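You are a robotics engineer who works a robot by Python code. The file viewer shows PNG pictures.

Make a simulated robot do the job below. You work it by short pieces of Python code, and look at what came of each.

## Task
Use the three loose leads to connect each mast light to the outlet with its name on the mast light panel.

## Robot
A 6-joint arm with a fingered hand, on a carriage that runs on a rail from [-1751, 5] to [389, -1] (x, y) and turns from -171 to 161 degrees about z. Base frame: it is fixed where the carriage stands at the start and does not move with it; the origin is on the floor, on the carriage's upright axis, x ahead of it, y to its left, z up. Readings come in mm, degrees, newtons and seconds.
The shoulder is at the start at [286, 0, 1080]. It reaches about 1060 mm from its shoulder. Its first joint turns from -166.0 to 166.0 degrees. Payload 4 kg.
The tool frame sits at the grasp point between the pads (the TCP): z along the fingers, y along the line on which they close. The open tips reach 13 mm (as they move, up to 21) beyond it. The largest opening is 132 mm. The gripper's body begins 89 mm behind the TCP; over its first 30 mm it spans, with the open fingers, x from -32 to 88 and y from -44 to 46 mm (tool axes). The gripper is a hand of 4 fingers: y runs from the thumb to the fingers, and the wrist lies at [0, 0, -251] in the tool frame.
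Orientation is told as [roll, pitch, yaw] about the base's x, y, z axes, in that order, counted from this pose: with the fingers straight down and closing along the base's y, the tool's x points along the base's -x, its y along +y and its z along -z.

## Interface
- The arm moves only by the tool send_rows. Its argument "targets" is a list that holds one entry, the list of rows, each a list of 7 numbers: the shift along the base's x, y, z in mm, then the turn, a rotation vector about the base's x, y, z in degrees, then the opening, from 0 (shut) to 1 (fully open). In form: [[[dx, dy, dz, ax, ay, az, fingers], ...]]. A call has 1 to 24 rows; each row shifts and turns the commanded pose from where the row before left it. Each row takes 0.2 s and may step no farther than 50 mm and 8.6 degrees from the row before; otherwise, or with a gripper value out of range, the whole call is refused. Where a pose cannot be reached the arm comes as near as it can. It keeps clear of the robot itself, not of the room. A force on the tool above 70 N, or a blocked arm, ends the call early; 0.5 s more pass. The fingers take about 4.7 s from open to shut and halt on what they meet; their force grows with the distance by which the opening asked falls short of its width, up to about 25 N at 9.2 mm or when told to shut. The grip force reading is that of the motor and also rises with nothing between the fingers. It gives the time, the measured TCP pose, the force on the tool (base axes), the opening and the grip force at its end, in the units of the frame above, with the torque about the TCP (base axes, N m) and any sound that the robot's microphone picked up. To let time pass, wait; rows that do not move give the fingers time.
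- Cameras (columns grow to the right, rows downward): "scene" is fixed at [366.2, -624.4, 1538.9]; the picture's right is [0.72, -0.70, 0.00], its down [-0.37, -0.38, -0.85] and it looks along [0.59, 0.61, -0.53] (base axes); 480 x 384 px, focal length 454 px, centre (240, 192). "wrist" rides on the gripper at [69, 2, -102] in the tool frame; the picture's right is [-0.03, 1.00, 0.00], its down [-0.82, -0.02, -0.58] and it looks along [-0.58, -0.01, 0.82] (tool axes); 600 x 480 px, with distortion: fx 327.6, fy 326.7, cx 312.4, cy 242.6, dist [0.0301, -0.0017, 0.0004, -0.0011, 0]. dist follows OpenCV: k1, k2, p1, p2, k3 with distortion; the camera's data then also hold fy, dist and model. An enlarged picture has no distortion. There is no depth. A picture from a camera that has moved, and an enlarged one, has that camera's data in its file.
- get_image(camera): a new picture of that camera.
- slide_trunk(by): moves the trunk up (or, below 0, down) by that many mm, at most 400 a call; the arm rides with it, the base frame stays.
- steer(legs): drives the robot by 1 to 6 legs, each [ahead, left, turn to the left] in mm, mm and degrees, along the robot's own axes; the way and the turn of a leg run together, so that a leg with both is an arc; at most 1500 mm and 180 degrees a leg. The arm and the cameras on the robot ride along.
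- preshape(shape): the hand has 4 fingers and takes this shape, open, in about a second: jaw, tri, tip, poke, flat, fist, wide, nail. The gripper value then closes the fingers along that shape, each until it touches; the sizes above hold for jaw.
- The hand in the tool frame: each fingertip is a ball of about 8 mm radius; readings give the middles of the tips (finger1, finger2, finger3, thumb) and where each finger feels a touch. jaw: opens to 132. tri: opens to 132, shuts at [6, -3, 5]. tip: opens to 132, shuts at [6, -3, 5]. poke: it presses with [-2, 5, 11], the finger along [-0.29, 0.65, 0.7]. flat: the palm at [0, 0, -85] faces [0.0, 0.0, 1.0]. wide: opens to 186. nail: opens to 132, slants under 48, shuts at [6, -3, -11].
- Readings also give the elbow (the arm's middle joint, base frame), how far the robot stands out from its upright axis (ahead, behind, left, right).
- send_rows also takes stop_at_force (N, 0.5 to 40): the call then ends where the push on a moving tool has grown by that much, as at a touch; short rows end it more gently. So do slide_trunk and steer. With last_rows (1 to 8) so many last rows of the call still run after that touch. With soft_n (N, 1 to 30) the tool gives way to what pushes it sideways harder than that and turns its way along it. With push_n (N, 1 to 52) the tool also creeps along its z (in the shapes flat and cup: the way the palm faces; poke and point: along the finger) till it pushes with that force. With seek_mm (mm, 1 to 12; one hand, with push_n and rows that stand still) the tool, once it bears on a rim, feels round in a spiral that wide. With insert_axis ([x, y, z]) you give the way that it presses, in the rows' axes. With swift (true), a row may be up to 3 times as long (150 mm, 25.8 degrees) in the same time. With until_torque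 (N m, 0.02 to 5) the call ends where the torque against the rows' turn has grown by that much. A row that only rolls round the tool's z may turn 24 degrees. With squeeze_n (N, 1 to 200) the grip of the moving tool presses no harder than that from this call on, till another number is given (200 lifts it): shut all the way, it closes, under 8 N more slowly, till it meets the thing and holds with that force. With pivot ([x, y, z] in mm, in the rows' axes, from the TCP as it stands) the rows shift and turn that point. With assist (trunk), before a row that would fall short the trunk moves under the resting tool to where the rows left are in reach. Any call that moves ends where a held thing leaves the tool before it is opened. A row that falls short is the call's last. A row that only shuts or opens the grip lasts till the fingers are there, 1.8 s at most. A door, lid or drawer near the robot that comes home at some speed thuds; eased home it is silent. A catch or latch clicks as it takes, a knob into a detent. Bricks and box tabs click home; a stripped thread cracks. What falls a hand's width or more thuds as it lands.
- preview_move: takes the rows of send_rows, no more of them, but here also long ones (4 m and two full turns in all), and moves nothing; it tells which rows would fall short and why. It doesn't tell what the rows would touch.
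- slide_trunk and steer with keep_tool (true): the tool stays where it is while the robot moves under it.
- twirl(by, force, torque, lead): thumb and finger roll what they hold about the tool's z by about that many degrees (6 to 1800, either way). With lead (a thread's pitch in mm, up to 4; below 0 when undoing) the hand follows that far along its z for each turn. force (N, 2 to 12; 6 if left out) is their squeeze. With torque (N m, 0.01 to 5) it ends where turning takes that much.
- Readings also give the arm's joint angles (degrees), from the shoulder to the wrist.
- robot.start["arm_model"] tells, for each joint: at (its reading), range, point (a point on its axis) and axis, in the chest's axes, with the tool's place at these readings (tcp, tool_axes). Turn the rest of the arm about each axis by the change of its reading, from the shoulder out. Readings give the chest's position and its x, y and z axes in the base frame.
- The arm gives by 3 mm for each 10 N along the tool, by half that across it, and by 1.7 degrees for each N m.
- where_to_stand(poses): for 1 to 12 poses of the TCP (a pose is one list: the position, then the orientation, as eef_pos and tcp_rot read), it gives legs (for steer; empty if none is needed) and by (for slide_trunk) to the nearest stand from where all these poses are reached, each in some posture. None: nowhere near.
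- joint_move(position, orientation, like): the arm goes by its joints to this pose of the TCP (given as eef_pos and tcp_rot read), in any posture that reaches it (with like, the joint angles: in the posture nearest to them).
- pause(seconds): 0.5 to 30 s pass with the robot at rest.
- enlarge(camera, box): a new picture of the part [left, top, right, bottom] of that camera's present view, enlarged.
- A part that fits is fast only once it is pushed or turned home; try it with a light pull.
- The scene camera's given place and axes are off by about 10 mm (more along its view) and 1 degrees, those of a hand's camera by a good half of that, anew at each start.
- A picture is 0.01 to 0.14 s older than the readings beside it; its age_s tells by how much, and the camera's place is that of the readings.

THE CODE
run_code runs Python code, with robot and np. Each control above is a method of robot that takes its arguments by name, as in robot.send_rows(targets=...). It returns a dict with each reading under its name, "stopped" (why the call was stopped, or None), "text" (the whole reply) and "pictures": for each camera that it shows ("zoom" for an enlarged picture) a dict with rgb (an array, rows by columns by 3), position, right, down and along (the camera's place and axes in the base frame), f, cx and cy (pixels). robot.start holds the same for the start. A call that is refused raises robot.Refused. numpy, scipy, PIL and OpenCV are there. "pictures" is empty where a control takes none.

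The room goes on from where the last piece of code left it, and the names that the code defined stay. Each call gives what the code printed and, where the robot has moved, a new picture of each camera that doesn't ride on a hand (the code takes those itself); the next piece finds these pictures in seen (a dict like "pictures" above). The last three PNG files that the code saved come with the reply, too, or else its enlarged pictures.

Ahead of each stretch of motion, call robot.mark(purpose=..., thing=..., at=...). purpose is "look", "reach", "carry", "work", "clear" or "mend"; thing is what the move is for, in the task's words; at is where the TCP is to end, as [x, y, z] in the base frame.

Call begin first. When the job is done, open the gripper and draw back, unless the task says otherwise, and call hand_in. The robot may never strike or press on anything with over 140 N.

Request:
begin()

```text
The code runs in /workdir/runs/start0.
clock: 0.0
eef_pos: [622.4, -33.3, 1230.5]
tcp_rot: [0.1, 0.0, 0.1]
wrist_force: [0.5, 0.9, -0.1]
ft_torque: [-0.03, 0.04, -0.03]
opening: 131.9
gripper_force: 0.1
shape: jaw
fingertips: [[17.9, 74.4, 4.6], [-18.6, 73.8, 5.3], [-18.5, -73.8, 5.5], [18.6, -73.6, 5.3]]
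joint angles: [5.5, -10.6, 0.0, 109.9, 0.0, 80.7, -95.5]
elbow: [247.7, 4.4, 1500.9]
trunk travel left (down, up): [-395.0, 233.0]
robot x, y, heading: [1.1, 0.1, 0.2]
stands out: [665.0, 1981.0, 246.0, 238.0]
chest position: [285.9, 0.5, 1079.2]
chest axes: [[1.0, 0.0, 0.0], [0.0, 1.0, 0.0], [0.0, 0.0, 1.0]]
at 0 s; pictures: scene
```

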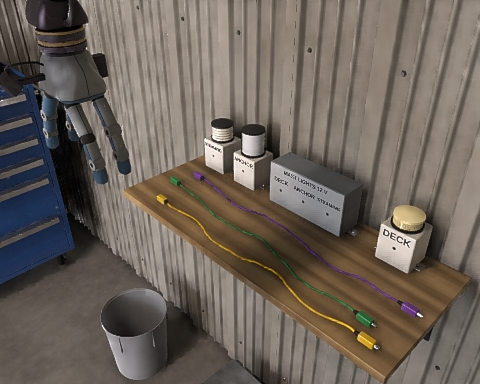

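```python
import json
from PIL import Image
print({k:v for k,v in robot.start.items() if k not in('pictures','text')})
p=robot.start['pictures']['scene']
print({k:v for k,v in p.items() if k!='rgb'})
def zoom(cam,box,name):
    r=robot.enlarge(camera=cam,box=box)
    z=r['pictures']['zoom']
    Image.fromarray(z['rgb']).save(name)
    return z
z1=zoom('scene',[190,110,280,200],'z1.png')
z2=zoom('scene',[260,145,370,240],'z2.png')
w=robot.get_image(camera='wrist')['pictures']['wrist']
Image.fromarray(w['rgb']).save('w.png')
print({k:v for k,v in z1.items() if k!='rgb'}, z1['rgb'].shape)
print({k:v for k,v in w.items() if k!='rgb'})
```

```text
{'stopped': None, 'clock': 0.0, 'eef_pos': [622.4, -33.3, 1230.5], 'tcp_rot': [0.1, 0.0, 0.1], 'wrist_force': [0.5, 0.9, -0.1], 'ft_torque': [-0.03, 0.04, -0.03], 'opening': 131.9, 'gripper_force': 0.1, 'shape': 'jaw', 'fingertips': [[17.9, 74.4, 4.6], [-18.6, 73.8, 5.3], [-18.5, -73.8, 5.5], [18.6, -73.6, 5.3]], 'joint angles': [5.5, -10.6, 0.0, 109.9, 0.0, 80.7, -95.5], 'elbow': [247.7, 4.4, 1500.9], 'trunk travel left (down, up)': [-395.0, 233.0], 'robot x, y, heading': [1.1, 0.1, 0.2], 'stands out': [665.0, 1981.0, 246.0, 238.0], 'chest position': [285.9, 0.5, 1079.2], 'chest axes': [[1.0, 0.0, 0.0], [0.0, 1.0, 0.0], [0.0, 0.0, 1.0]], 'arm_model': {'at': [5.52, -10.63, 0.0, 109.93, 0.0, 80.7, -95.51], 'range': [[-164.0, 164.0], [-84.0, 118.0], [0.0, 0.0], [2.0, 147.0], [-164.0, 164.0], [-115.0, 115.0], [-172.0, 172.0]], 'point': [[0.0, 0.0, -162.5], [0.0, 0.0, 0.0], [-23.4, 2.3, 125.0], [-38.7, 3.7, 424.1], [86.0, -8.3, 444.2], [337.1, -32.6, 402.9], [337.1, -32.6, 332.9]], 'axis': [[0.0, 0.0, -1.0], [0.0962, 0.9954, 0.0], [0.0, 0.0, 0.0], [0.0962, 0.9954, 0.0], [0.9823, -0.0949, -0.1616], [0.0962, 0.9954, 0.0], [0.0001, -0.0001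, -1.0]], 'slides': [False, False, False, False, False, False, False], 'tcp': [337.1, -32.6, 151.5], 'tool_axes': [[-1.0, 0.0001, -0.0001], [0.0001, 1.0, -0.0001], [0.0001, -0.0001, -1.0]]}}
{'position': array([ 366.2, -624.4, 1538.9]), 'right': array([ 0.718, -0.696,  0.   ]), 'down': array([-0.3714, -0.3831, -0.8457]), 'along': array([ 0.5887,  0.6073, -0.5336]), 'f': 453.5, 'cx': 240.0, 'cy': 192.0, 'age_s': 0.077}
{'position': array([ 366.2, -624.4, 1538.9]), 'right': array([ 0.718, -0.696,  0.   ]), 'down': array([-0.3714, -0.3831, -0.8457]), 'along': array([ 0.5887,  0.6073, -0.5336]), 'f': 1935.1, 'cx': 261.3, 'cy': 349.9, 'age_s': 0.077} (384, 480, 3)
{'position': array([ 553.5,  -29.8, 1333.2]), 'right': array([ 2.490e-02,  9.997e-01, -5.000e-04]), 'down': array([ 0.816 , -0.02  ,  0.5777]), 'along': array([ 0.5775, -0.0147, -0.8163]), 'f': 327.6, 'cx': 312.4, 'cy': 242.6, 'fy': 326.7, 'dist': array([ 0.0301, -0.0017,  0.0004, -0.0011,  0.    ]), 'model': 'radial', 'age_s': 0.047}
at 0 s; pictures: z1.png, z2.png, w.png
```

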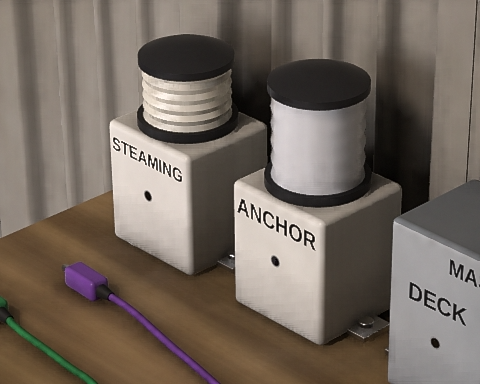

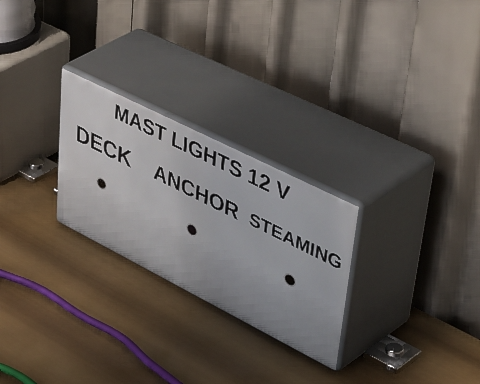

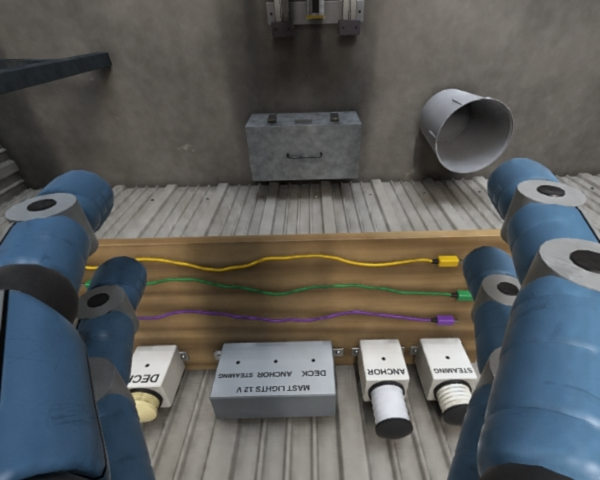

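```python
z3=zoom('scene',[345,285,435,357],'z3.png')
z4=zoom('scene',[145,155,220,215],'z4.png')
z5=zoom('scene',[360,200,460,280],'z5.png')
for z in (z3,z4,z5): print(z['f'],z['cx'],z['cy'],z['rgb'].shape)
```

```text
2418.8 -560.0 -496.0 (384, 480, 3)
2902.6 608.0 236.8 (384, 480, 3)
2176.9 -576.0 -38.4 (384, 480, 3)
at 0 s; pictures: z3.png, z4.png, z5.png
```

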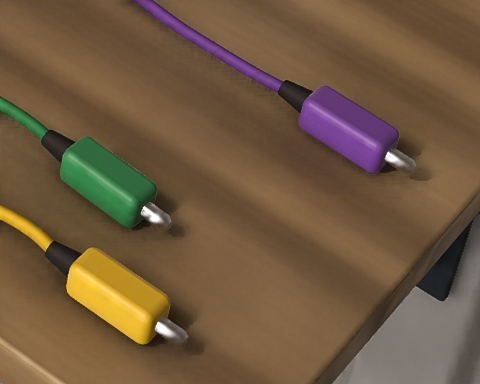

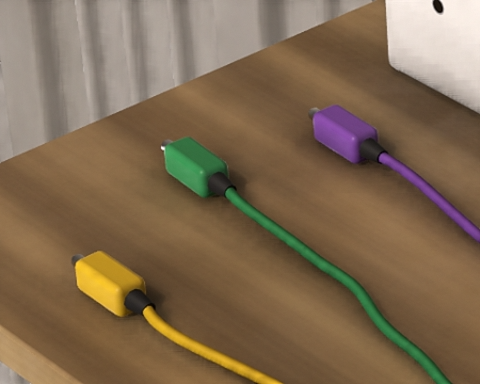

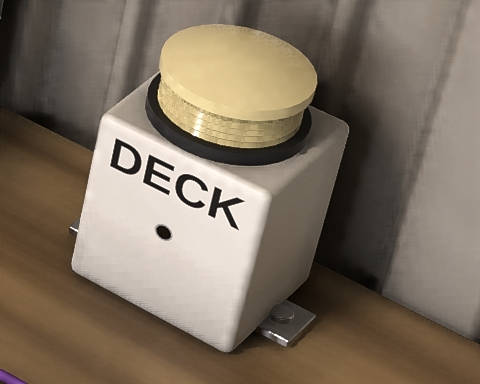

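```python
w1=zoom('wrist',[400,245,500,335],'w1.png')
w2=zoom('wrist',[350,320,490,430],'w2.png')
w3=zoom('wrist',[205,320,345,430],'w3.png')
for z in (w1,w2,w3): print({k:v for k,v in z.items() if k!='rgb'},z['rgb'].shape)
```

```text
{'position': array([ 553.5,  -29.8, 1333.2]), 'right': array([ 2.490e-02,  9.997e-01, -5.000e-04]), 'down': array([ 0.816 , -0.02  ,  0.5777]), 'along': array([ 0.5775, -0.0147, -0.8163]), 'f': 1744.4, 'cx': -428.2, 'cy': -12.7, 'age_s': 0.047} (479, 600, 3)
{'position': array([ 553.5,  -29.8, 1333.2]), 'right': array([ 2.490e-02,  9.997e-01, -5.000e-04]), 'down': array([ 0.816 , -0.02  ,  0.5777]), 'along': array([ 0.5775, -0.0147, -0.8163]), 'f': 1416.0, 'cx': -161.4, 'cy': -328.8, 'age_s': 0.047} (479, 600, 3)
{'position': array([ 553.5,  -29.8, 1333.2]), 'right': array([ 2.490e-02,  9.997e-01, -5.000e-04]), 'down': array([ 0.816 , -0.02  ,  0.5777]), 'along': array([ 0.5775, -0.0147, -0.8163]), 'f': 1411.8, 'cx': 459.7, 'cy': -327.7, 'age_s': 0.047} (479, 600, 3)
at 0 s; pictures: w1.png, w2.png, w3.png
```

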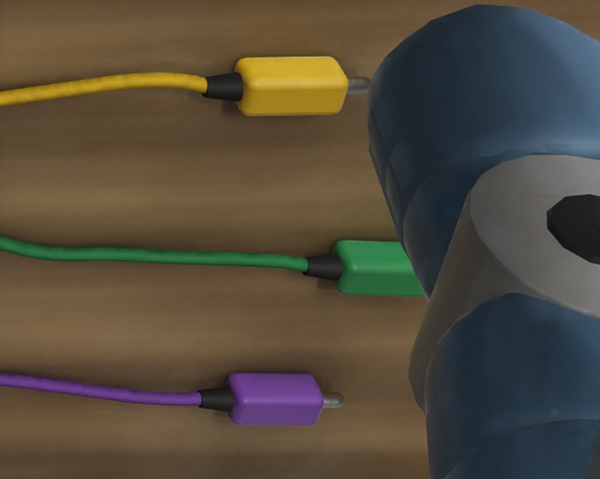

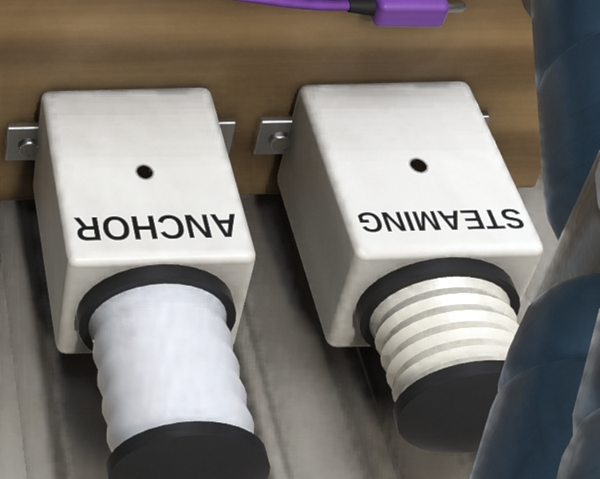

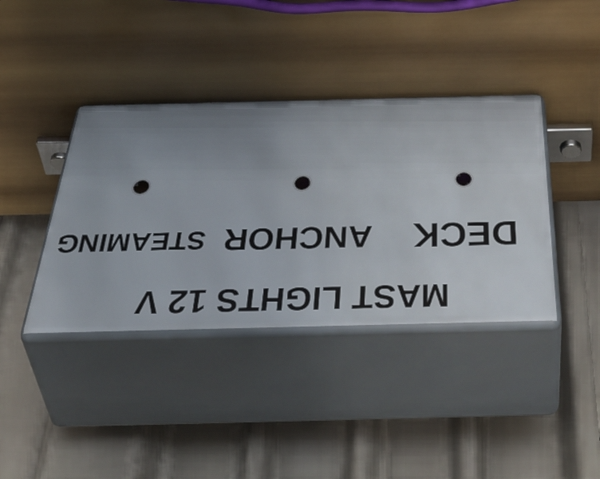

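```python
import cv2
from scipy.spatial.transform import Rotation as Rot
np.set_printoptions(precision=1,suppress=True)
def ray(c,u,v):
    if 'dist' in c and c.get('dist') is not None and np.any(np.array(c['dist'])!=0):
        K=np.array([[c['f'],0,c['cx']],[0,c.get('fy',c['f']),c['cy']],[0,0,1]])
        x,y=cv2.undistortPoints(np.array([[[u,v]]],float),K,np.array(c['dist'],float))[0,0]
    else:
        x=(u-c['cx'])/c['f'];y=(v-c['cy'])/c.get('fy',c['f'])
    d=np.array(c['along'])+x*np.array(c['right'])+y*np.array(c['down'])
    return np.array(c['position'],float),d/np.linalg.norm(d)
def proj(c,P):
    d=np.array(P,float)-c['position']
    q=np.array([d@c['right'],d@c['down'],d@c['along']])
    if 'dist' in c and c.get('dist') is not None:
        K=np.array([[c['f'],0,c['cx']],[0,c.get('fy',c['f']),c['cy']],[0,0,1]])
        return cv2.projectPoints(q[None],np.zeros(3),np.zeros(3),K,np.array(c['dist'],float))[0][0,0]
    return np.array([c['cx']+c['f']*q[0]/q[2],c['cy']+c.get('fy',c['f'])*q[1]/q[2]])
def tri(*obs):
    A=np.zeros((3,3));b=np.zeros(3);rs=[]
    for c,u,v in obs:
        o,d=ray(c,u,v);M=np.eye(3)-np.outer(d,d);A+=M;b+=M@o;rs.append((o,M))
    P=np.linalg.solve(A,b)
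    return P,[round(float(np.linalg.norm(M@(P-o))),1) for o,M in rs]
def onz(c,u,v,z):
    o,d=ray(c,u,v);return o+d*(z-o[2])/d[2]
def onx(c,u,v,x):
    o,d=ray(c,u,v);return o+d*(x-o[0])/d[0]
print('L steam',tri((z1,148,196),(w2,417,165)))
print('L anchor',tri((z1,275,261),(w2,145,171.5)))
print('P deck',tri((z2,101.5,184),(w3,463.5,179)))
print('P anchor',tri((z2,191.5,230),(w3,302,183)))
print('P steam',tri((z2,290,280),(w3,141,186.5)))
print('yellow neck',tri((z4,151,309),(w1,204,86)))
print('green neck',tri((z4,233,190),(w1,305,265)))
print('purple neck',tri((z4,384,157),(w1,199,399)))
print('purple tip',tri((z4,311,111),(w1,344,400)))
print('panel top corners',tri((z2,63,68),(w3,559,324)),tri((z2,360,205),(w3,22,335)))
print('panel bottom corners',tri((z2,57,221),(w3,543,96)),tri((z2,337,370),(w3,78,106)))
w4=zoom('wrist',[110,325,210,425],'w4.png')
Image.fromarray(cv2.resize(p['rgb'],None,fx=2.5,fy=2.5,interpolation=cv2.INTER_CUBIC)).save('s.png')
```

```text
L steam (array([1062.5,  195.8,  974.8]), [0.4, 0.4])
L anchor (array([1064.7,   84.4,  973.6]), [0.3, 0.3])
P deck (array([1065.7,  -41.3,  973.2]), [1.3, 1.3])
P anchor (array([1065.5, -108.8,  973.7]), [1.7, 1.7])
P steam (array([1066. , -176.4,  973.6]), [2.0, 2.0])
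yellow neck (array([874.6, 146.2, 934.9]), [0.3, 0.3])
green neck (array([947.8, 191. , 935.8]), [0.4, 0.4])
purple neck (array([1008. ,  168.6,  936.3]), [0.1, 0.1])
purple tip (array([1008.9,  216.7,  937.4]), [0.3, 0.3])
panel top corners (array([1068.7,   -5. , 1035.1]), [1.7, 1.7]) (array([1067.7, -210.7, 1036.8]), [2.0, 2.0])
panel bottom corners (array([1068.1,   -6. ,  929.8]), [1.4, 1.4]) (array([1066.7, -212.2,  932. ]), [1.8, 1.8])
at 0 s; pictures: w4.png, s.png
```

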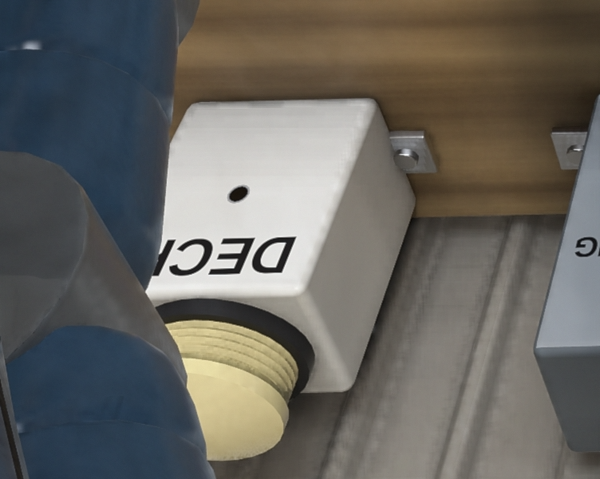

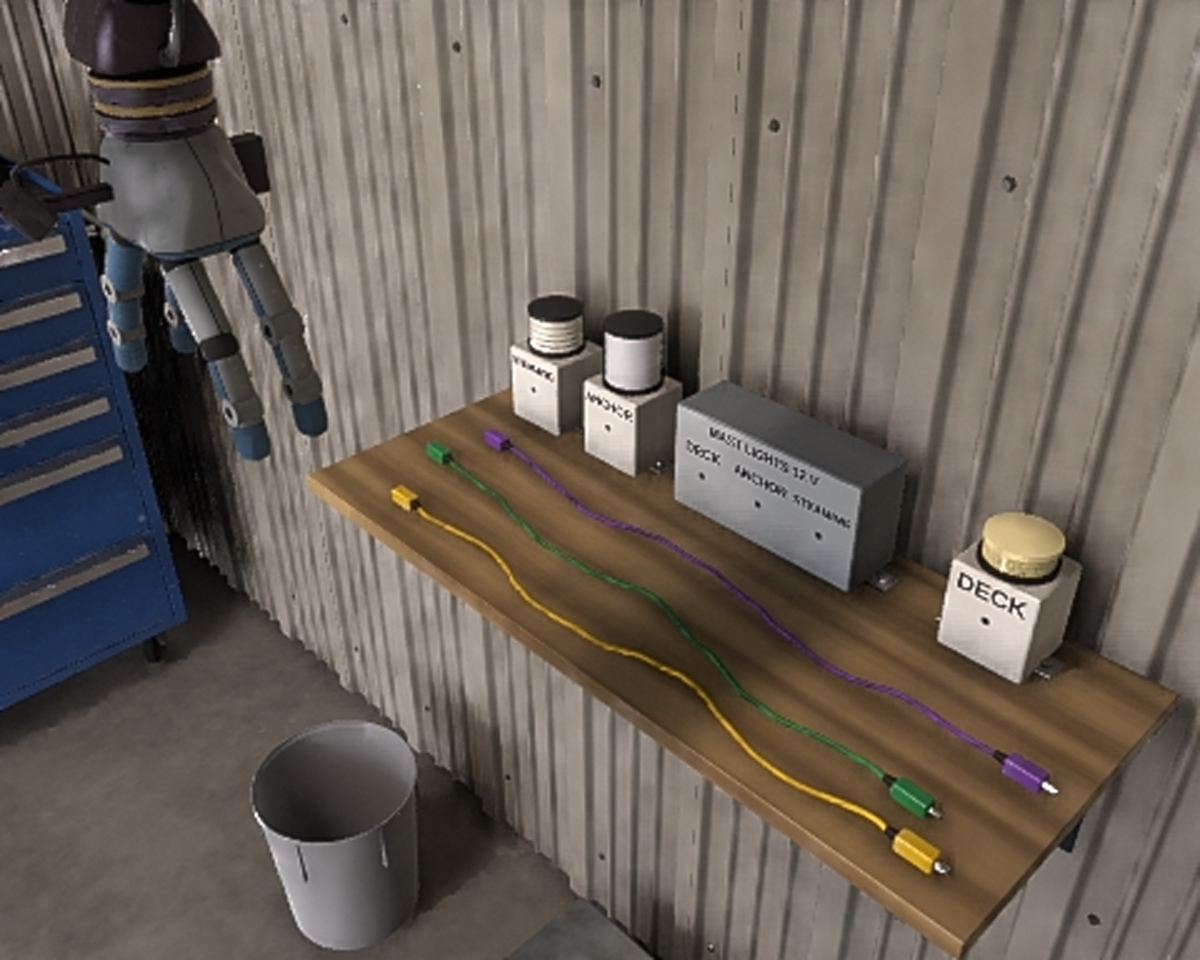

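```python
print('L deck',tri((z5,163.5,232.5),(w4,238.5,193.5)))
for n,(u,v) in dict(pneck=(281,88),ptip=(415,168),gneck=(45,137),gtip=(170,223),yneck=(49,251),ytip=(186,339)).items():
    print(n,onz(z3,u,v,937))
for n,(u,v) in dict(ptip=(311,111),gtip=(162,144),ytip=(73,259)).items():
    print(n,onz(z4,u,v,936))
for (u,v) in [(308,476),(960,940),(1178,695)]:
    print(onz(p,u/2.5,v/2.5,928))
# top-down rectified
def topdown(c,z,x0=800,x1=1180,y0=-560,y1=320,s=1.4):
    xs=np.arange(x1,x0,-1/s);ys=np.arange(y1,y0,-1/s)
    X,Y=np.meshgrid(xs,ys,indexing='ij')
    D=np.stack([X,Y,np.full_like(X,z)],-1)-c['position']
    a=D@c['along'];u=c['cx']+c['f']*(D@c['right'])/a;v=c['cy']+c.get('fy',c['f'])*(D@c['down'])/a
    im=cv2.remap(c['rgb'],u.astype('f4'),v.astype('f4'),cv2.INTER_CUBIC)
    for x in range(int(np.ceil(x0/50)*50),x1,50):
        r=int((x1-x)*s);cv2.line(im,(0,r),(12,r),(255,255,255));cv2.putText(im,str(x),(14,r+4),0,.4,(255,255,255))
    for y in range(int(np.ceil(y0/50)*50),y1,50):
        r=int((y1-y)*s);cv2.line(im,(r,im.shape[0]-12),(r,im.shape[0]),(255,255,255));cv2.putText(im,str(y),(r-14,im.shape[0]-14),0,.4,(255,255,255))
    return im
Image.fromarray(topdown(p,932)).save('td.png')
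za=zoom('scene',[390,290,430,322],'za.png')
wa=zoom('wrist',[425,303,465,335],'wa.png')
```

```text
L deck (array([1065.5, -337.5,  974.6]), [2.9, 2.9])
pneck [ 977.  -401.8  937. ]
ptip [ 976.3 -450.2  937. ]
gneck [ 901.3 -358.9  937. ]
gtip [ 899.1 -407.1  937. ]
yneck [ 862.1 -386.8  937. ]
ytip [ 863.4 -434.6  937. ]
ptip [1010.8  218.9  936. ]
gtip [949.7 240.3 936. ]
ytip [872.5 193.5 936. ]
[832.6 282.7 928. ]
[ 830.3 -463.5  928. ]
[1144.7 -466.1  928. ]
at 0 s; pictures: td.png, za.png, wa.png
```

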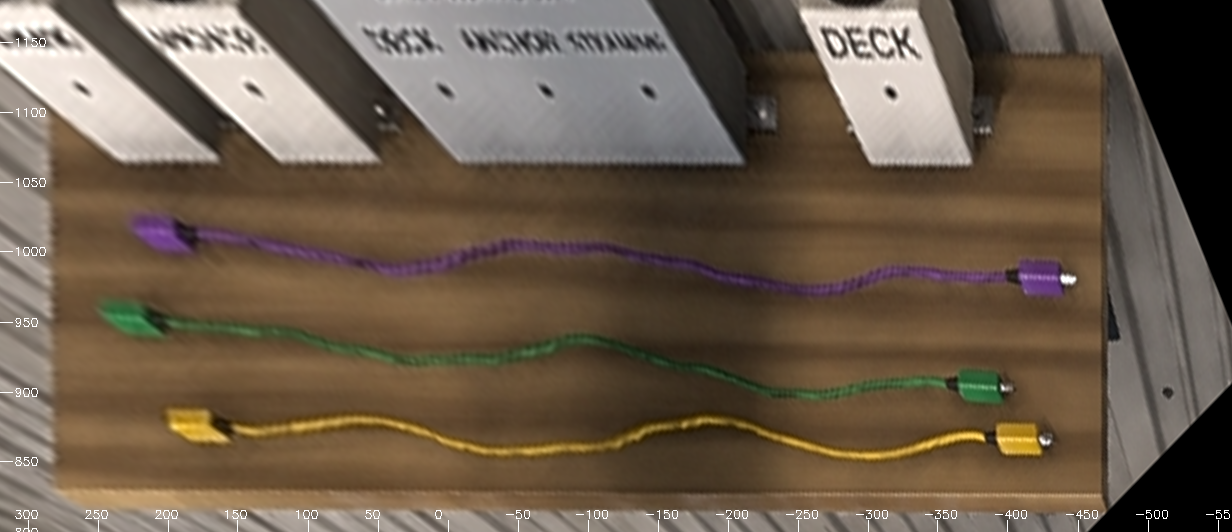

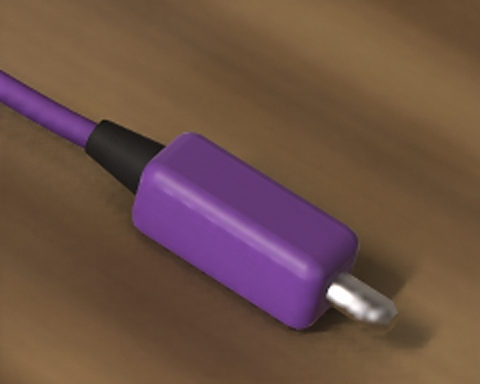

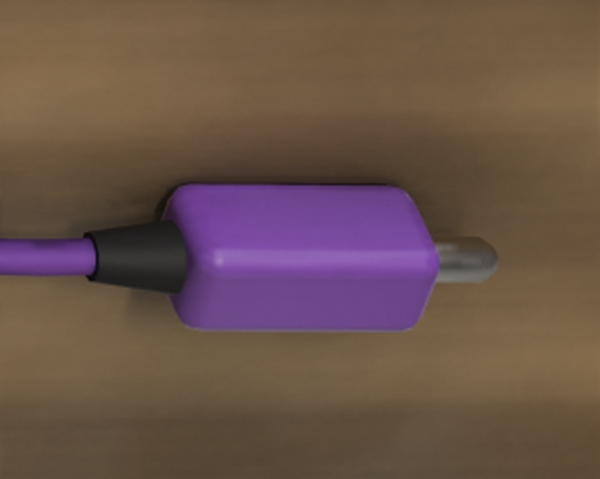

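```python
h1=zoom('scene',[0,40,180,200],'h1.png')
h2=zoom('scene',[70,120,150,190],'h2.png')
print('anchor lamp top',tri((z1,318,81),(w2,188,461)))
print('steam lamp top',tri((z1,186,55),(w2,470,407)))
print('anchor box top corners',tri((z1,235,182),(w2,255,259)),tri((z1,322,219),(w2,68,263)))
print('anchor box bottom corners',tri((z1,236,302),(w2,209,88)),tri((z1,319,344),(w2,43,91)))
for P,yaw in [([1008,175,941],90),([874,155,941],90),([948,200,941],90),([977,-410,941],-90),([862,-395,941],-90),([1030,196,979],0),([1030,-337,979],0)]:
    d=np.array(P)-np.array(robot.start['eef_pos'])
    r=robot.preview_move(targets=[[[*map(float,d),0,0,yaw,0.3]]])
    print(P,yaw,r['text'])
```

```text
anchor lamp top (array([1100.4,   86.6, 1074.9]), [1.8, 1.8])
steam lamp top (array([1097. ,  196. , 1057.9]), [1.7, 1.7])
anchor box top corners (array([1067.2,  120.9, 1011.8]), [0.6, 0.6]) (array([1065.1,   47.2, 1015. ]), [0.5, 0.5])
anchor box bottom corners (array([1066.9,  120.3,  929.6]), [0.8, 0.8]) (array([1064.6,   47. ,  932.4]), [0.2, 0.2])
[1008, 175, 941] 90 every row is in reach
fingertips at the last pose, as now bent (base frame): [[934.0, 158.0, 937.0], [934.0, 194.0, 937.0], [1082.0, 194.0, 937.0], [1082.0, 158.0, 937.0]]
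[874, 155, 941] 90 every row is in reach
fingertips at the last pose, as now bent (base frame): [[800.0, 138.0, 937.0], [800.0, 174.0, 937.0], [948.0, 174.0, 937.0], [948.0, 138.0, 937.0]]
[948, 200, 941] 90 every row is in reach
fingertips at the last pose, as now bent (base frame): [[874.0, 183.0, 937.0], [874.0, 219.0, 937.0], [1022.0, 219.0, 937.0], [1022.0, 183.0, 937.0]]
[977, -410, 941] -90 would fall short: row 1 (row 1: the arm is stretched; short by 10.0 mm and 1.0 degrees; no clear posture reaches the last pose from here; it does with the tool turned by [0.0, -30.0, 0.0] degrees about the base axes; with assist the robot looks for a place from which the rows are in reach)
fingertips at the last pose, as now bent (base frame): [[1051.0, -391.0, 937.0], [1051.0, -427.0, 937.0], [903.0, -427.0, 937.0], [903.0, -391.0, 937.0]]
[862, -395, 941] -90 every row is in reach
fingertips at the last pose, as now bent (base frame): [[936.0, -376.0, 937.0], [936.0, -412.0, 937.0], [788.0, -412.0, 937.0], [788.0, -376.0, 937.0]]
[1030, 196, 979] 0 every row is in reach
fingertips at the last pose, as now bent (base frame): [[1012.0, 271.0, 975.0], [1048.0, 271.0, 975.0], [1048.0, 123.0, 975.0], [1012.0, 123.0, 975.0]]
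[1030, -337, 979] 0 would fall short: row 1 (row 1: the arm is stretched; short by 34.0 mm and 0.0 degrees; no clear posture reaches the last pose from here; it does with the tool turned by [0.0, -30.0, 0.0] degrees about the base axes; with assist the robot looks for a place from which the rows are in reach)
fingertips at the last pose, as now bent (base frame): [[1012.0, -262.0, 975.0], [1048.0, -262.0, 975.0], [1048.0, -410.0, 975.0], [1012.0, -410.0, 975.0]]
at 0 s; pictures: scene, h1.png, h2.png
```

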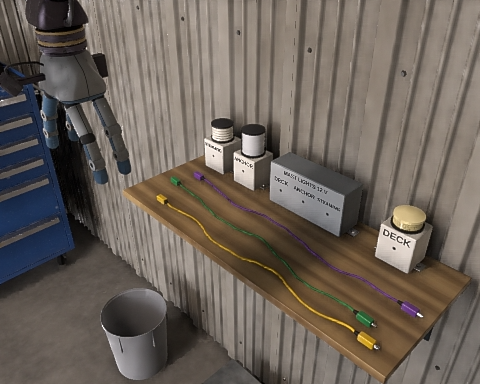

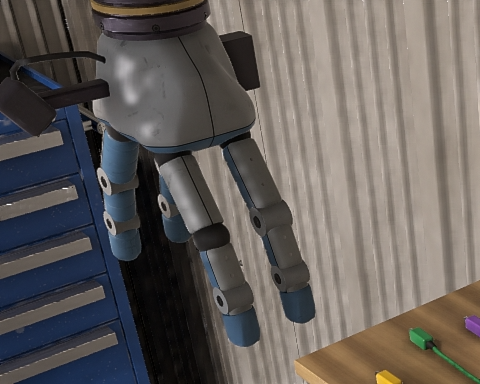

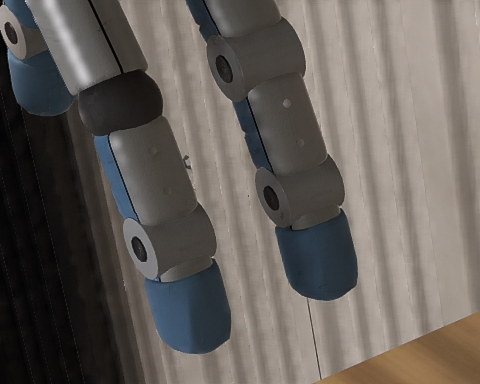

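```python
SOCK=dict(Ls=np.array([1062.5,195.8,974.5]),La=np.array([1064.7,84.4,973.8]),Pd=np.array([1065.7,-41.3,973.5]),Pa=np.array([1065.5,-108.8,973.7]),Ps=np.array([1066.,-176.4,973.6]),Ld=np.array([1065.5,-337.5,974.3]))
S=dict(robot.start)
R0=np.diag([-1.,1,-1])
def Rtool(s): return Rot.from_euler('xyz',s['tcp_rot'],degrees=True).as_matrix()@R0
def upd(r,show=True):
    global S
    S=r
    if show:
        print({k:r.get(k) for k in('stopped','clock','eef_pos','tcp_rot','wrist_force','ft_torque','opening','gripper_force')})
    return r
OBS=[] # (camera, name, cam dict, u, v, eef_pos, tcp_rot)
def strip(c): return {k:v for k,v in c.items() if k!='rgb'}
def blob(z,u0,v0,rad=45):
    g=cv2.cvtColor(z['rgb'],cv2.COLOR_RGB2GRAY).astype(float)
    g=cv2.GaussianBlur(g,(0,0),1.0)
    H,W=g.shape
    a,b,c,d=max(0,int(v0-rad)),min(H,int(v0+rad)),max(0,int(u0-rad)),min(W,int(u0+rad))
    sub=g[a:b,c:d];bg=np.median(sub);m=(sub<(bg+sub.min())/2).astype('u1')
    n,lab,st,cen=cv2.connectedComponentsWithStats(m)
    best=None
    for i in range(1,n):
        x,y,w_,h_,ar=st[i]
        if x==0 or y==0 or x+w_==m.shape[1] or y+h_==m.shape[0] or ar<25: continue
        cs,_=cv2.findContours((lab==i).astype('u1'),cv2.RETR_EXTERNAL,cv2.CHAIN_APPROX_NONE)
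        if len(cs[0])<8: continue
        e=cv2.fitEllipse(cs[0]);fill=ar/(np.pi*(e[1][0]+1)*(e[1][1]+1)/4)
        if abs(fill-1)>0.12: continue
        dd=np.hypot(cen[i][0]+c-u0,cen[i][1]+a-v0)
        if best is None or dd<best[0]: best=(dd,cen[i][0]+c,cen[i][1]+a,e[1])
    return best
for cam,n,z,u,v in [('scene','Ls',z1,148,196),('scene','La',z1,275,261),('scene','Pd',z2,101,184),('scene','Pa',z2,191,230),('scene','Ps',z2,290,280),('scene','Ld',z5,163,232),
   ('wrist','Ls',w2,417,165),('wrist','La',w2,145,171),('wrist','Pd',w3,463,179),('wrist','Pa',w3,302,183),('wrist','Ps',w3,141,186),('wrist','Ld',w4,238,193)]:
    b=blob(z,u,v,22);print(cam,n,b)
    OBS.append((cam,n,strip(z),b[1],b[2],S['eef_pos'],S['tcp_rot']))
robot.mark(purpose='reach',thing='purple lead, left plug',at=[792,-33,1230])
r=upd(robot.steer(legs=[[170,0,0]]))
print(r['text'])
w=robot.get_image(camera='wrist')['pictures']['wrist'];Image.fromarray(w['rgb']).save('w.png');print(strip(w))
```

```text
scene Ls (np.float64(0.7071067811865476), np.float64(147.5), np.float64(195.5), (4.616342544555664, 9.445347785949707))
scene La (np.float64(0.20801257358446093), np.float64(274.88461538461536), np.float64(260.8269230769231), (5.384300231933594, 9.882255554199219))
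scene Pd (np.float64(0.9646104772295648), np.float64(101.07692307692308), np.float64(183.03846153846155), (5.718435287475586, 9.304670333862305))
scene Pa (np.float64(0.7645456875423758), np.float64(191.5079365079365), np.float64(229.42857142857142), (6.510627746582031, 10.019627571105957))
scene Ps (np.float64(0.8327000271894002), np.float64(289.3783783783784), np.float64(279.44594594594594), (7.164334774017334, 10.943735122680664))
scene Ld (np.float64(0.17170887610158622), np.float64(163.1707317073171), np.float64(232.01829268292684), (11.236700057983398, 16.45292091369629))
wrist Ls (np.float64(1.0779108429233366), np.float64(418.07784431137725), np.float64(165.0119760479042), (11.201929092407227, 16.846214294433594))
wrist La (np.float64(0.9030795517156741), np.float64(144.30769230769232), np.float64(171.57988165680473), (12.226615905761719, 15.633893966674805))
wrist Pd (np.float64(0.32396224658634865), np.float64(463.2119205298013), np.float64(178.75496688741723), (11.860871315002441, 14.30251693725586))
wrist Pa (np.float64(0.34136487334727167), np.float64(301.89403973509934), np.float64(182.67549668874173), (11.846199035644531, 14.349688529968262))
wrist Ps (np.float64(0.6543529458769082), np.float64(140.9), np.float64(186.64666666666668), (11.308767318725586, 14.81786060333252))
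wrist Ld (np.float64(0.5615188340569448), np.float64(238.05633802816902), np.float64(193.55868544600938), (12.191265106201172, 19.999988555908203))
{'stopped': None, 'clock': 1.6, 'eef_pos': [792.8, -33.9, 1231.6], 'tcp_rot': [0.1, 0.0, 0.0], 'wrist_force': [-0.3, 0.3, -0.3], 'ft_torque': [-0.05, 0.01, 0.01], 'opening': 131.9, 'gripper_force': 0.0}
clock: 1.6
eef_pos: [792.8, -33.9, 1231.6]
tcp_rot: [0.1, 0.0, 0.0]
wrist_force: [-0.3, 0.3, -0.3]
ft_torque: [-0.05, 0.01, 0.01]
opening: 131.9
gripper_force: 0.0
shape: jaw
fingertips: [[17.9, 74.4, 4.6], [-18.6, 73.8, 5.3], [-18.5, -73.8, 5.5], [18.6, -73.6, 5.3]]
joint angles: [5.5, -10.6, 0.0, 109.9, 0.0, 80.7, -95.5]
elbow: [413.7, 5.6, 1506.2]
trunk travel left (down, up): [-395.0, 233.0]
robot x, y, heading: [170.3, -1.6, -0.3]
stands out: [665.0, 2150.0, 246.0, 238.0]
chest position: [454.1, -0.5, 1078.6]
chest axes: [[1.0, -0.001, 0.0], [0.001, 1.0, -0.0001], [0.0, 0.0001, 1.0]]
{'position': array([ 721.7,  -30. , 1333.8]), 'right': array([0., 1., 0.]), 'down': array([ 0.8, -0. ,  0.6]), 'along': array([ 0.6, -0. , -0.8]), 'f': 327.6, 'cx': 312.4, 'cy': 242.6, 'fy': 326.7, 'dist': array([ 0., -0.,  0., -0.,  0.]), 'model': 'radial', 'age_s': 0.018}
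at 2 s; pictures: scene, w.png
```

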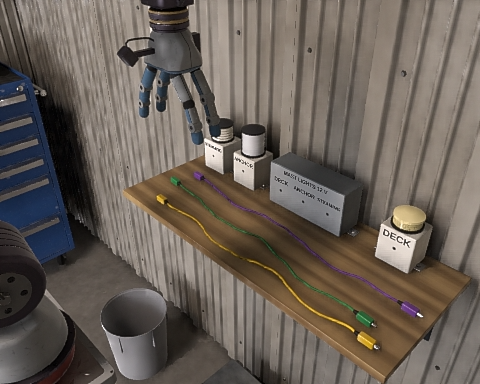

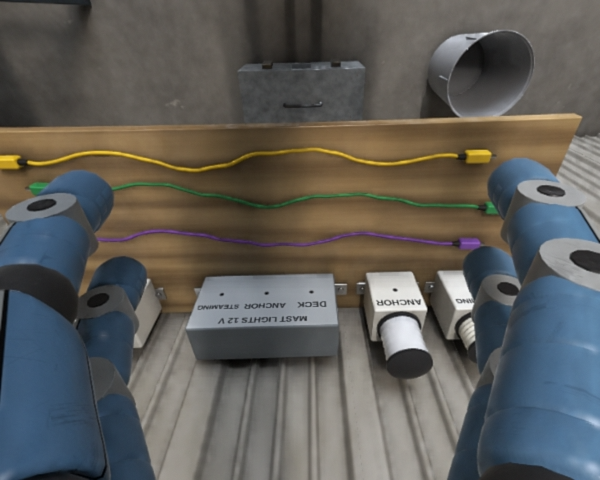

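```python
np.set_printoptions(precision=2,suppress=True)
def wimg(name='w.png'):
    w=robot.get_image(camera='wrist')['pictures']['wrist']
    if name: Image.fromarray(w['rgb']).save(name)
    return w
def zat(cam,c,P,half,name=None):
    u,v=proj(c,P);H,W=c['rgb'].shape[:2]
    hw=half;hh=half*0.8
    u=min(max(u,hw),W-hw);v=min(max(v,hh),H-hh)
    z=robot.enlarge(camera=cam,box=[int(round(u-hw)),int(round(v-hh)),int(round(u+hw)),int(round(v+hh))])['pictures']['zoom']
    z['eef']=S['eef_pos'];z['rot']=S['tcp_rot'];z['cam']=cam
    if name: Image.fromarray(z['rgb']).save(name)
    return z
def rec(names,cam='wrist',half=50,rad=60,add=True,fn='rec.png'):
    c=robot.get_image(camera=cam)['pictures'][cam];tiles=[]
    for n in names:
        z=zat(cam,c,SOCK[n],half);u,v=proj(z,SOCK[n])
        b=blob(z,u,v,rad) if 0<u<z['rgb'].shape[1] and 0<v<z['rgb'].shape[0] else None
        im=z['rgb'].copy()
        if b:
            print(n,'pred',np.array([u,v]),'found',np.array(b[1:3]),np.array(b[3]),'f',z['f'])
            if add: OBS.append((cam,n,strip(z),b[1],b[2],S['eef_pos'],S['tcp_rot']))
            cv2.drawMarker(im,(int(round(b[1])),int(round(b[2]))),(255,0,0),0,8)
        else: print(n,'none')
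        tiles.append(cv2.getRectSubPix(im,(240,240),(float(u),float(v))))
    if fn: Image.fromarray(np.hstack(tiles)).save(fn)
rec(['La','Pd','Pa','Ps'])
rec(list(SOCK),'scene',40,40,fn='rec2.png')
w=wimg(None)
B1=dict(yl=zat('wrist',w,[874,170,936],50),pl=zat('wrist',w,[1008,190,936],50),yr=zat('wrist',w,[862,-400,936],50),gr=zat('wrist',w,[900,-390,936],50))
r=upd(robot.preshape(shape='tip'));print(r['text'])
w=wimg()
```

```text
La pred [301.03 242.05] found [300.95 244.59] [16.92 26.7 ] f 1959.3
Pd pred [299.53 241.79] found [302.11 245.27] [16.63 24.61] f 1959.3
Pa pred [299.77 241.07] found [302.96 246.22] [16.41 24.97] f 1959.3
Ps pred [300.07 241.83] found [302.69 247.29] [15.66 25.84] f 1961.3
Ls pred [242.41 193.06] found [242.22 191.1 ] [ 7.41 13.64] f 2721.2
La pred [241.51 191.7 ] found [241.09 192.87] [ 8.54 15.11] f 2721.2
Pd pred [239.72 191.2 ] found [237.92 193.93] [ 9.49 15.56] f 2721.2
Pa pred [241.76 193.  ] found [240.18 196.78] [10.57 15.77] f 2721.2
Ps pred [238.33 194.48] found [235.54 199.24] [11.26 16.76] f 2721.2
Ld pred [237.58 192.8 ] found [234.04 200.21] [14.35 20.58] f 2721.2
{'stopped': None, 'clock': 2.5, 'eef_pos': [792.7, -33.6, 1231.1], 'tcp_rot': [0.1, 0.0, 0.0], 'wrist_force': [0.3, 0.1, 0.5], 'ft_torque': [-0.02, 0.03, 0.01], 'opening': 131.9, 'gripper_force': 0.0}
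clock: 2.5
eef_pos: [792.7, -33.6, 1231.1]
tcp_rot: [0.1, 0.0, 0.0]
wrist_force: [0.3, 0.1, 0.5]
ft_torque: [-0.02, 0.03, 0.01]
opening: 131.9
gripper_force: 0.0
shape: tip
fingertips: [[17.9, 74.4, 4.6], [-18.6, 73.8, 5.3], [-18.5, -73.8, 5.5], [18.6, -73.6, 5.3]]
joint angles: [5.5, -10.6, 0.0, 109.9, 0.0, 80.7, -95.5]
elbow: [417.7, 2.4, 1502.0]
trunk travel left (down, up): [-395.0, 233.0]
robot x, y, heading: [168.7, -1.7, -0.2]
stands out: [665.0, 2151.0, 246.0, 238.0]
chest position: [455.3, -0.5, 1078.7]
chest axes: [[1.0, -0.0011, 0.0], [0.0011, 1.0, 0.0], [0.0, 0.0, 1.0]]
at 3 s; pictures: scene, rec.png, rec2.png, w.png
```

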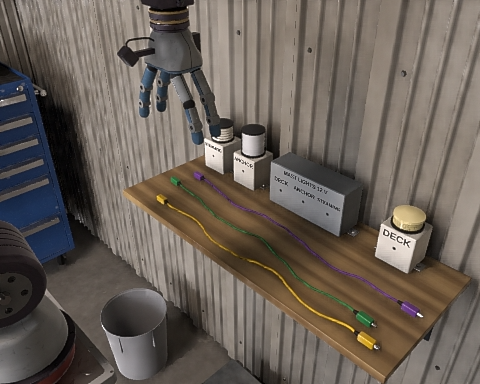

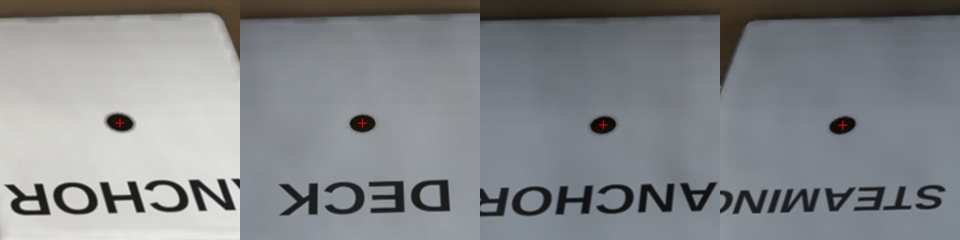

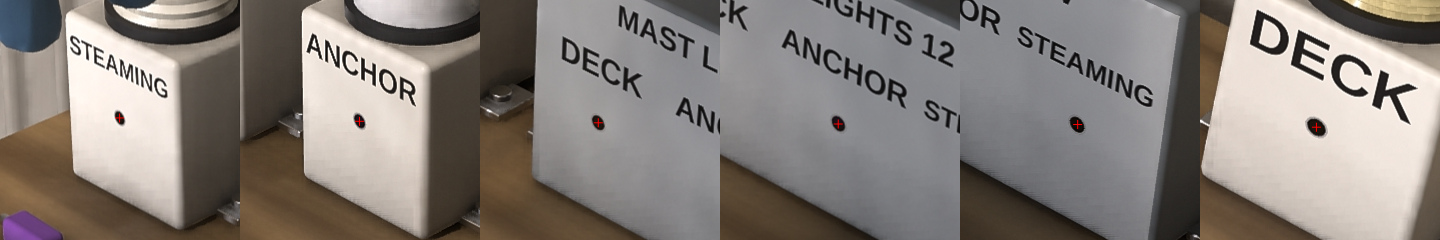

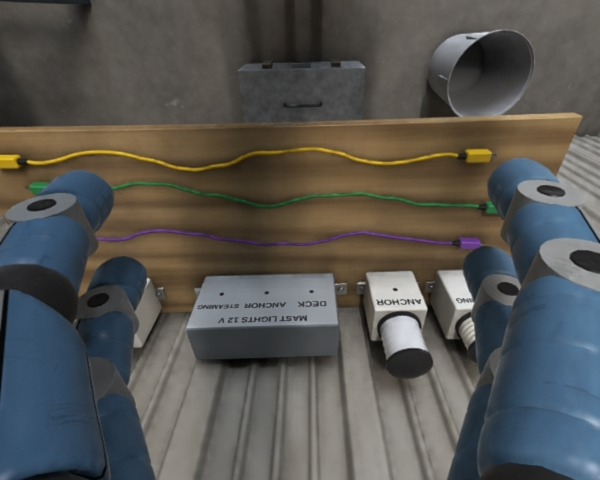

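```python
from scipy.interpolate import PchipInterpolator
G=[1.0]
def Rof(rpy): return Rot.from_euler('xyz',rpy,degrees=True)
def plan(wps,n=None,g=None,v=32,wv=7.0,gdelay=0):
    # wps: list of (pos, rpy); smooth path from the measured pose
    pts=np.array([list(S['eef_pos'])+list(S['tcp_rot'])]+[list(a)+list(b) for a,b in wps],float)
    seg=np.maximum(np.linalg.norm(np.diff(pts[:,:3],axis=0),axis=1)/v,np.linalg.norm(np.diff(pts[:,3:],axis=0),axis=1)/wv)
    seg=np.maximum(seg,0.5)
    t=np.r_[0,np.cumsum(seg)];f=PchipInterpolator(t,pts)
    if n is None: n=int(np.ceil(t[-1]))+2
    while True:
        wgt=np.minimum(1,np.minimum(np.arange(n)+0.7,n-np.arange(n)-0.3)/2.2);s=np.r_[0,np.cumsum(wgt)]/wgt.sum()
        q=f(s*t[-1]);rows=[]
        for i in range(n):
            d=q[i+1,:3]-q[i,:3];rv=(Rof(q[i+1,3:])*Rof(q[i,3:]).inv()).as_rotvec(degrees=True)
            gg=G[0] if (g is None or i<gdelay) else g
            rows.append([float(x) for x in (*d,*rv,gg)])
        A=np.array(rows)
        if np.linalg.norm(A[:,:3],axis=1).max()<49 and np.linalg.norm(A[:,3:6],axis=1).max()<8.5: return rows
        n+=1
def send(rows,show=True,**kw):
    r=None
    for i in range(0,len(rows),24):
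        r=upd(robot.send_rows(targets=[[[float(x) for x in q] for q in rows[i:i+24]]],**kw),show);G[0]=rows[min(len(rows),i+24)-1][6]
        if r['stopped']: break
    return r
rows=plan([([970,160,1040],[0,0,90])],n=17,g=0.28)
print(robot.preview_move(targets=[rows])['text'])
robot.mark(purpose='reach',thing='purple lead, left plug',at=[1008,173,941])
r=send(rows);print(r['text'])
w=wimg()
h1=zoom('scene',[130,60,290,200],'h1.png')
```

```text
every row is in reach
fingertips at the last pose, as now bent (base frame): [[895.0, 143.0, 1035.0], [895.0, 179.0, 1035.0], [1043.0, 179.0, 1035.0], [1043.0, 143.0, 1035.0]]
{'stopped': None, 'clock': 6.5, 'eef_pos': [969.5, 161.6, 1039.3], 'tcp_rot': [-0.1, -0.3, 90.1], 'wrist_force': [0.4, 0.8, -0.1], 'ft_torque': [-0.02, 0.0, 0.03], 'opening': 37.1, 'gripper_force': 0.1}
clock: 6.5
eef_pos: [969.5, 161.6, 1039.3]
tcp_rot: [-0.1, -0.3, 90.1]
wrist_force: [0.4, 0.8, -0.1]
ft_torque: [-0.02, 0.0, 0.03]
opening: 37.1
gripper_force: 0.1
shape: tip
fingertips: [[17.8, 27.9, 5.1], [-18.1, 27.9, 5.2], [-18.5, -26.7, 5.5], [18.5, -26.2, 5.2]]
joint angles: [-17.4, 22.3, 0.0, 99.7, 0.3, 57.8, -162.8]
elbow: [642.6, 58.7, 1456.8]
joints allow a turn about the tool's z of: [330.0, -10.0]
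trunk travel left (down, up): [-395.0, 233.0]
robot x, y, heading: [168.7, -1.7, -0.2]
stands out: [864.0, 2151.0, 246.0, 238.0]
chest position: [455.2, -0.5, 1078.7]
chest axes: [[1.0, -0.0011, 0.0], [0.0011, 1.0, 0.0], [0.0, 0.0, 1.0]]
at 6 s; pictures: scene, w.png, h1.png
```

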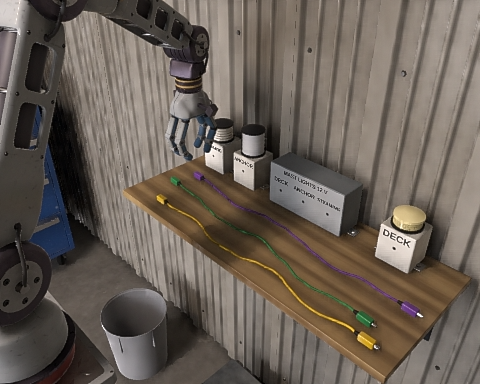

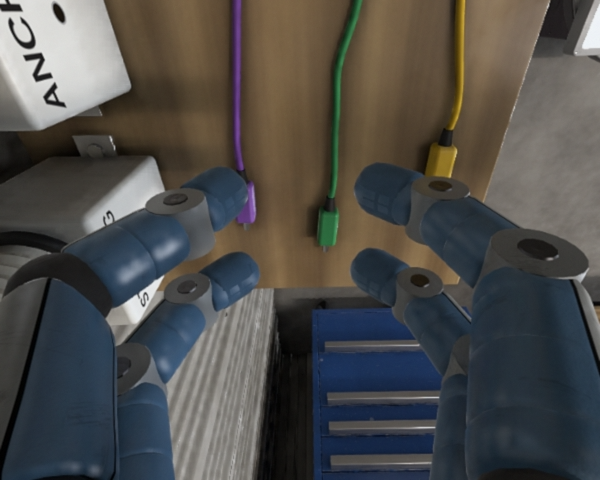

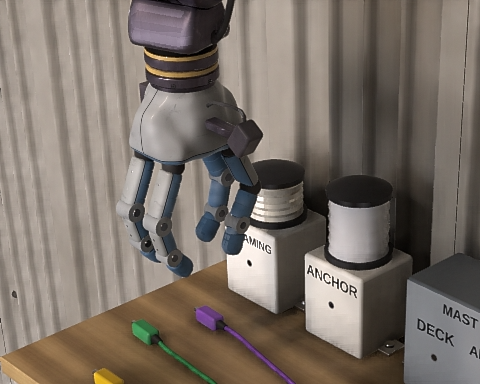

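```python
def tool_cam(c,s=None):
    s=s or S;R=Rtool(s);t=np.array(s['eef_pos']);d=dict(c)
    d['position']=R.T@(c['position']-t)
    for k in('right','down','along'): d[k]=R.T@c[k]
    return d
wt=tool_cam(w);print({k:np.round(v,4).tolist() for k,v in wt.items() if k in('position','right','down','along')})
for n,u,v,x in [('f1 mid',538,249,28),('f1 dist',441,187,27),('f2 dist',419,280,-9),('f3 dist',187,286,-9),('f3 mid',120,367,-8),('th dist',175,199,27)]:
    print(n,onx(wt,u,v,x))
im=cv2.resize(w['rgb'],None,fx=2,fy=2,interpolation=cv2.INTER_CUBIC)
for t in S['fingertips']:
    u,v=proj(wt,t);d=(np.array(t)-wt['position'])@wt['along'];cv2.circle(im,(int(2*u),int(2*v)),int(2*8*327/d),(255,0,0),1)
Image.fromarray(im).save('w.png')
rec(['La'])
B2=dict(pl=zat('wrist',w,[1008,190,936],50),gl=zat('wrist',w,[948,215,936],50),yl=zat('wrist',w,[874,170,936],50))
Image.fromarray(np.hstack([B2[k]['rgb'] for k in B2])).save('b2.png')
W2=dict(w,eef=S['eef_pos'],rot=S['tcp_rot'],tips=S['fingertips'])
```

```text
{'position': [67.7602, 2.6406, -102.361], 'right': [-0.0265, 0.9997, 0.0009], 'down': [-0.8161, -0.021, -0.5775], 'along': [-0.5773, -0.0161, 0.8163]}
f1 mid [ 28.    45.86 -49.93]
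f1 dist [ 27.    36.96 -19.41]
f2 dist [ -9.    37.23 -17.5 ]
f3 dist [ -9.   -42.75 -18.24]
f3 mid [ -8.   -49.88 -50.04]
th dist [ 27.   -35.6  -22.93]
La none
at 6 s; pictures: w.png, rec.png, b2.png
```

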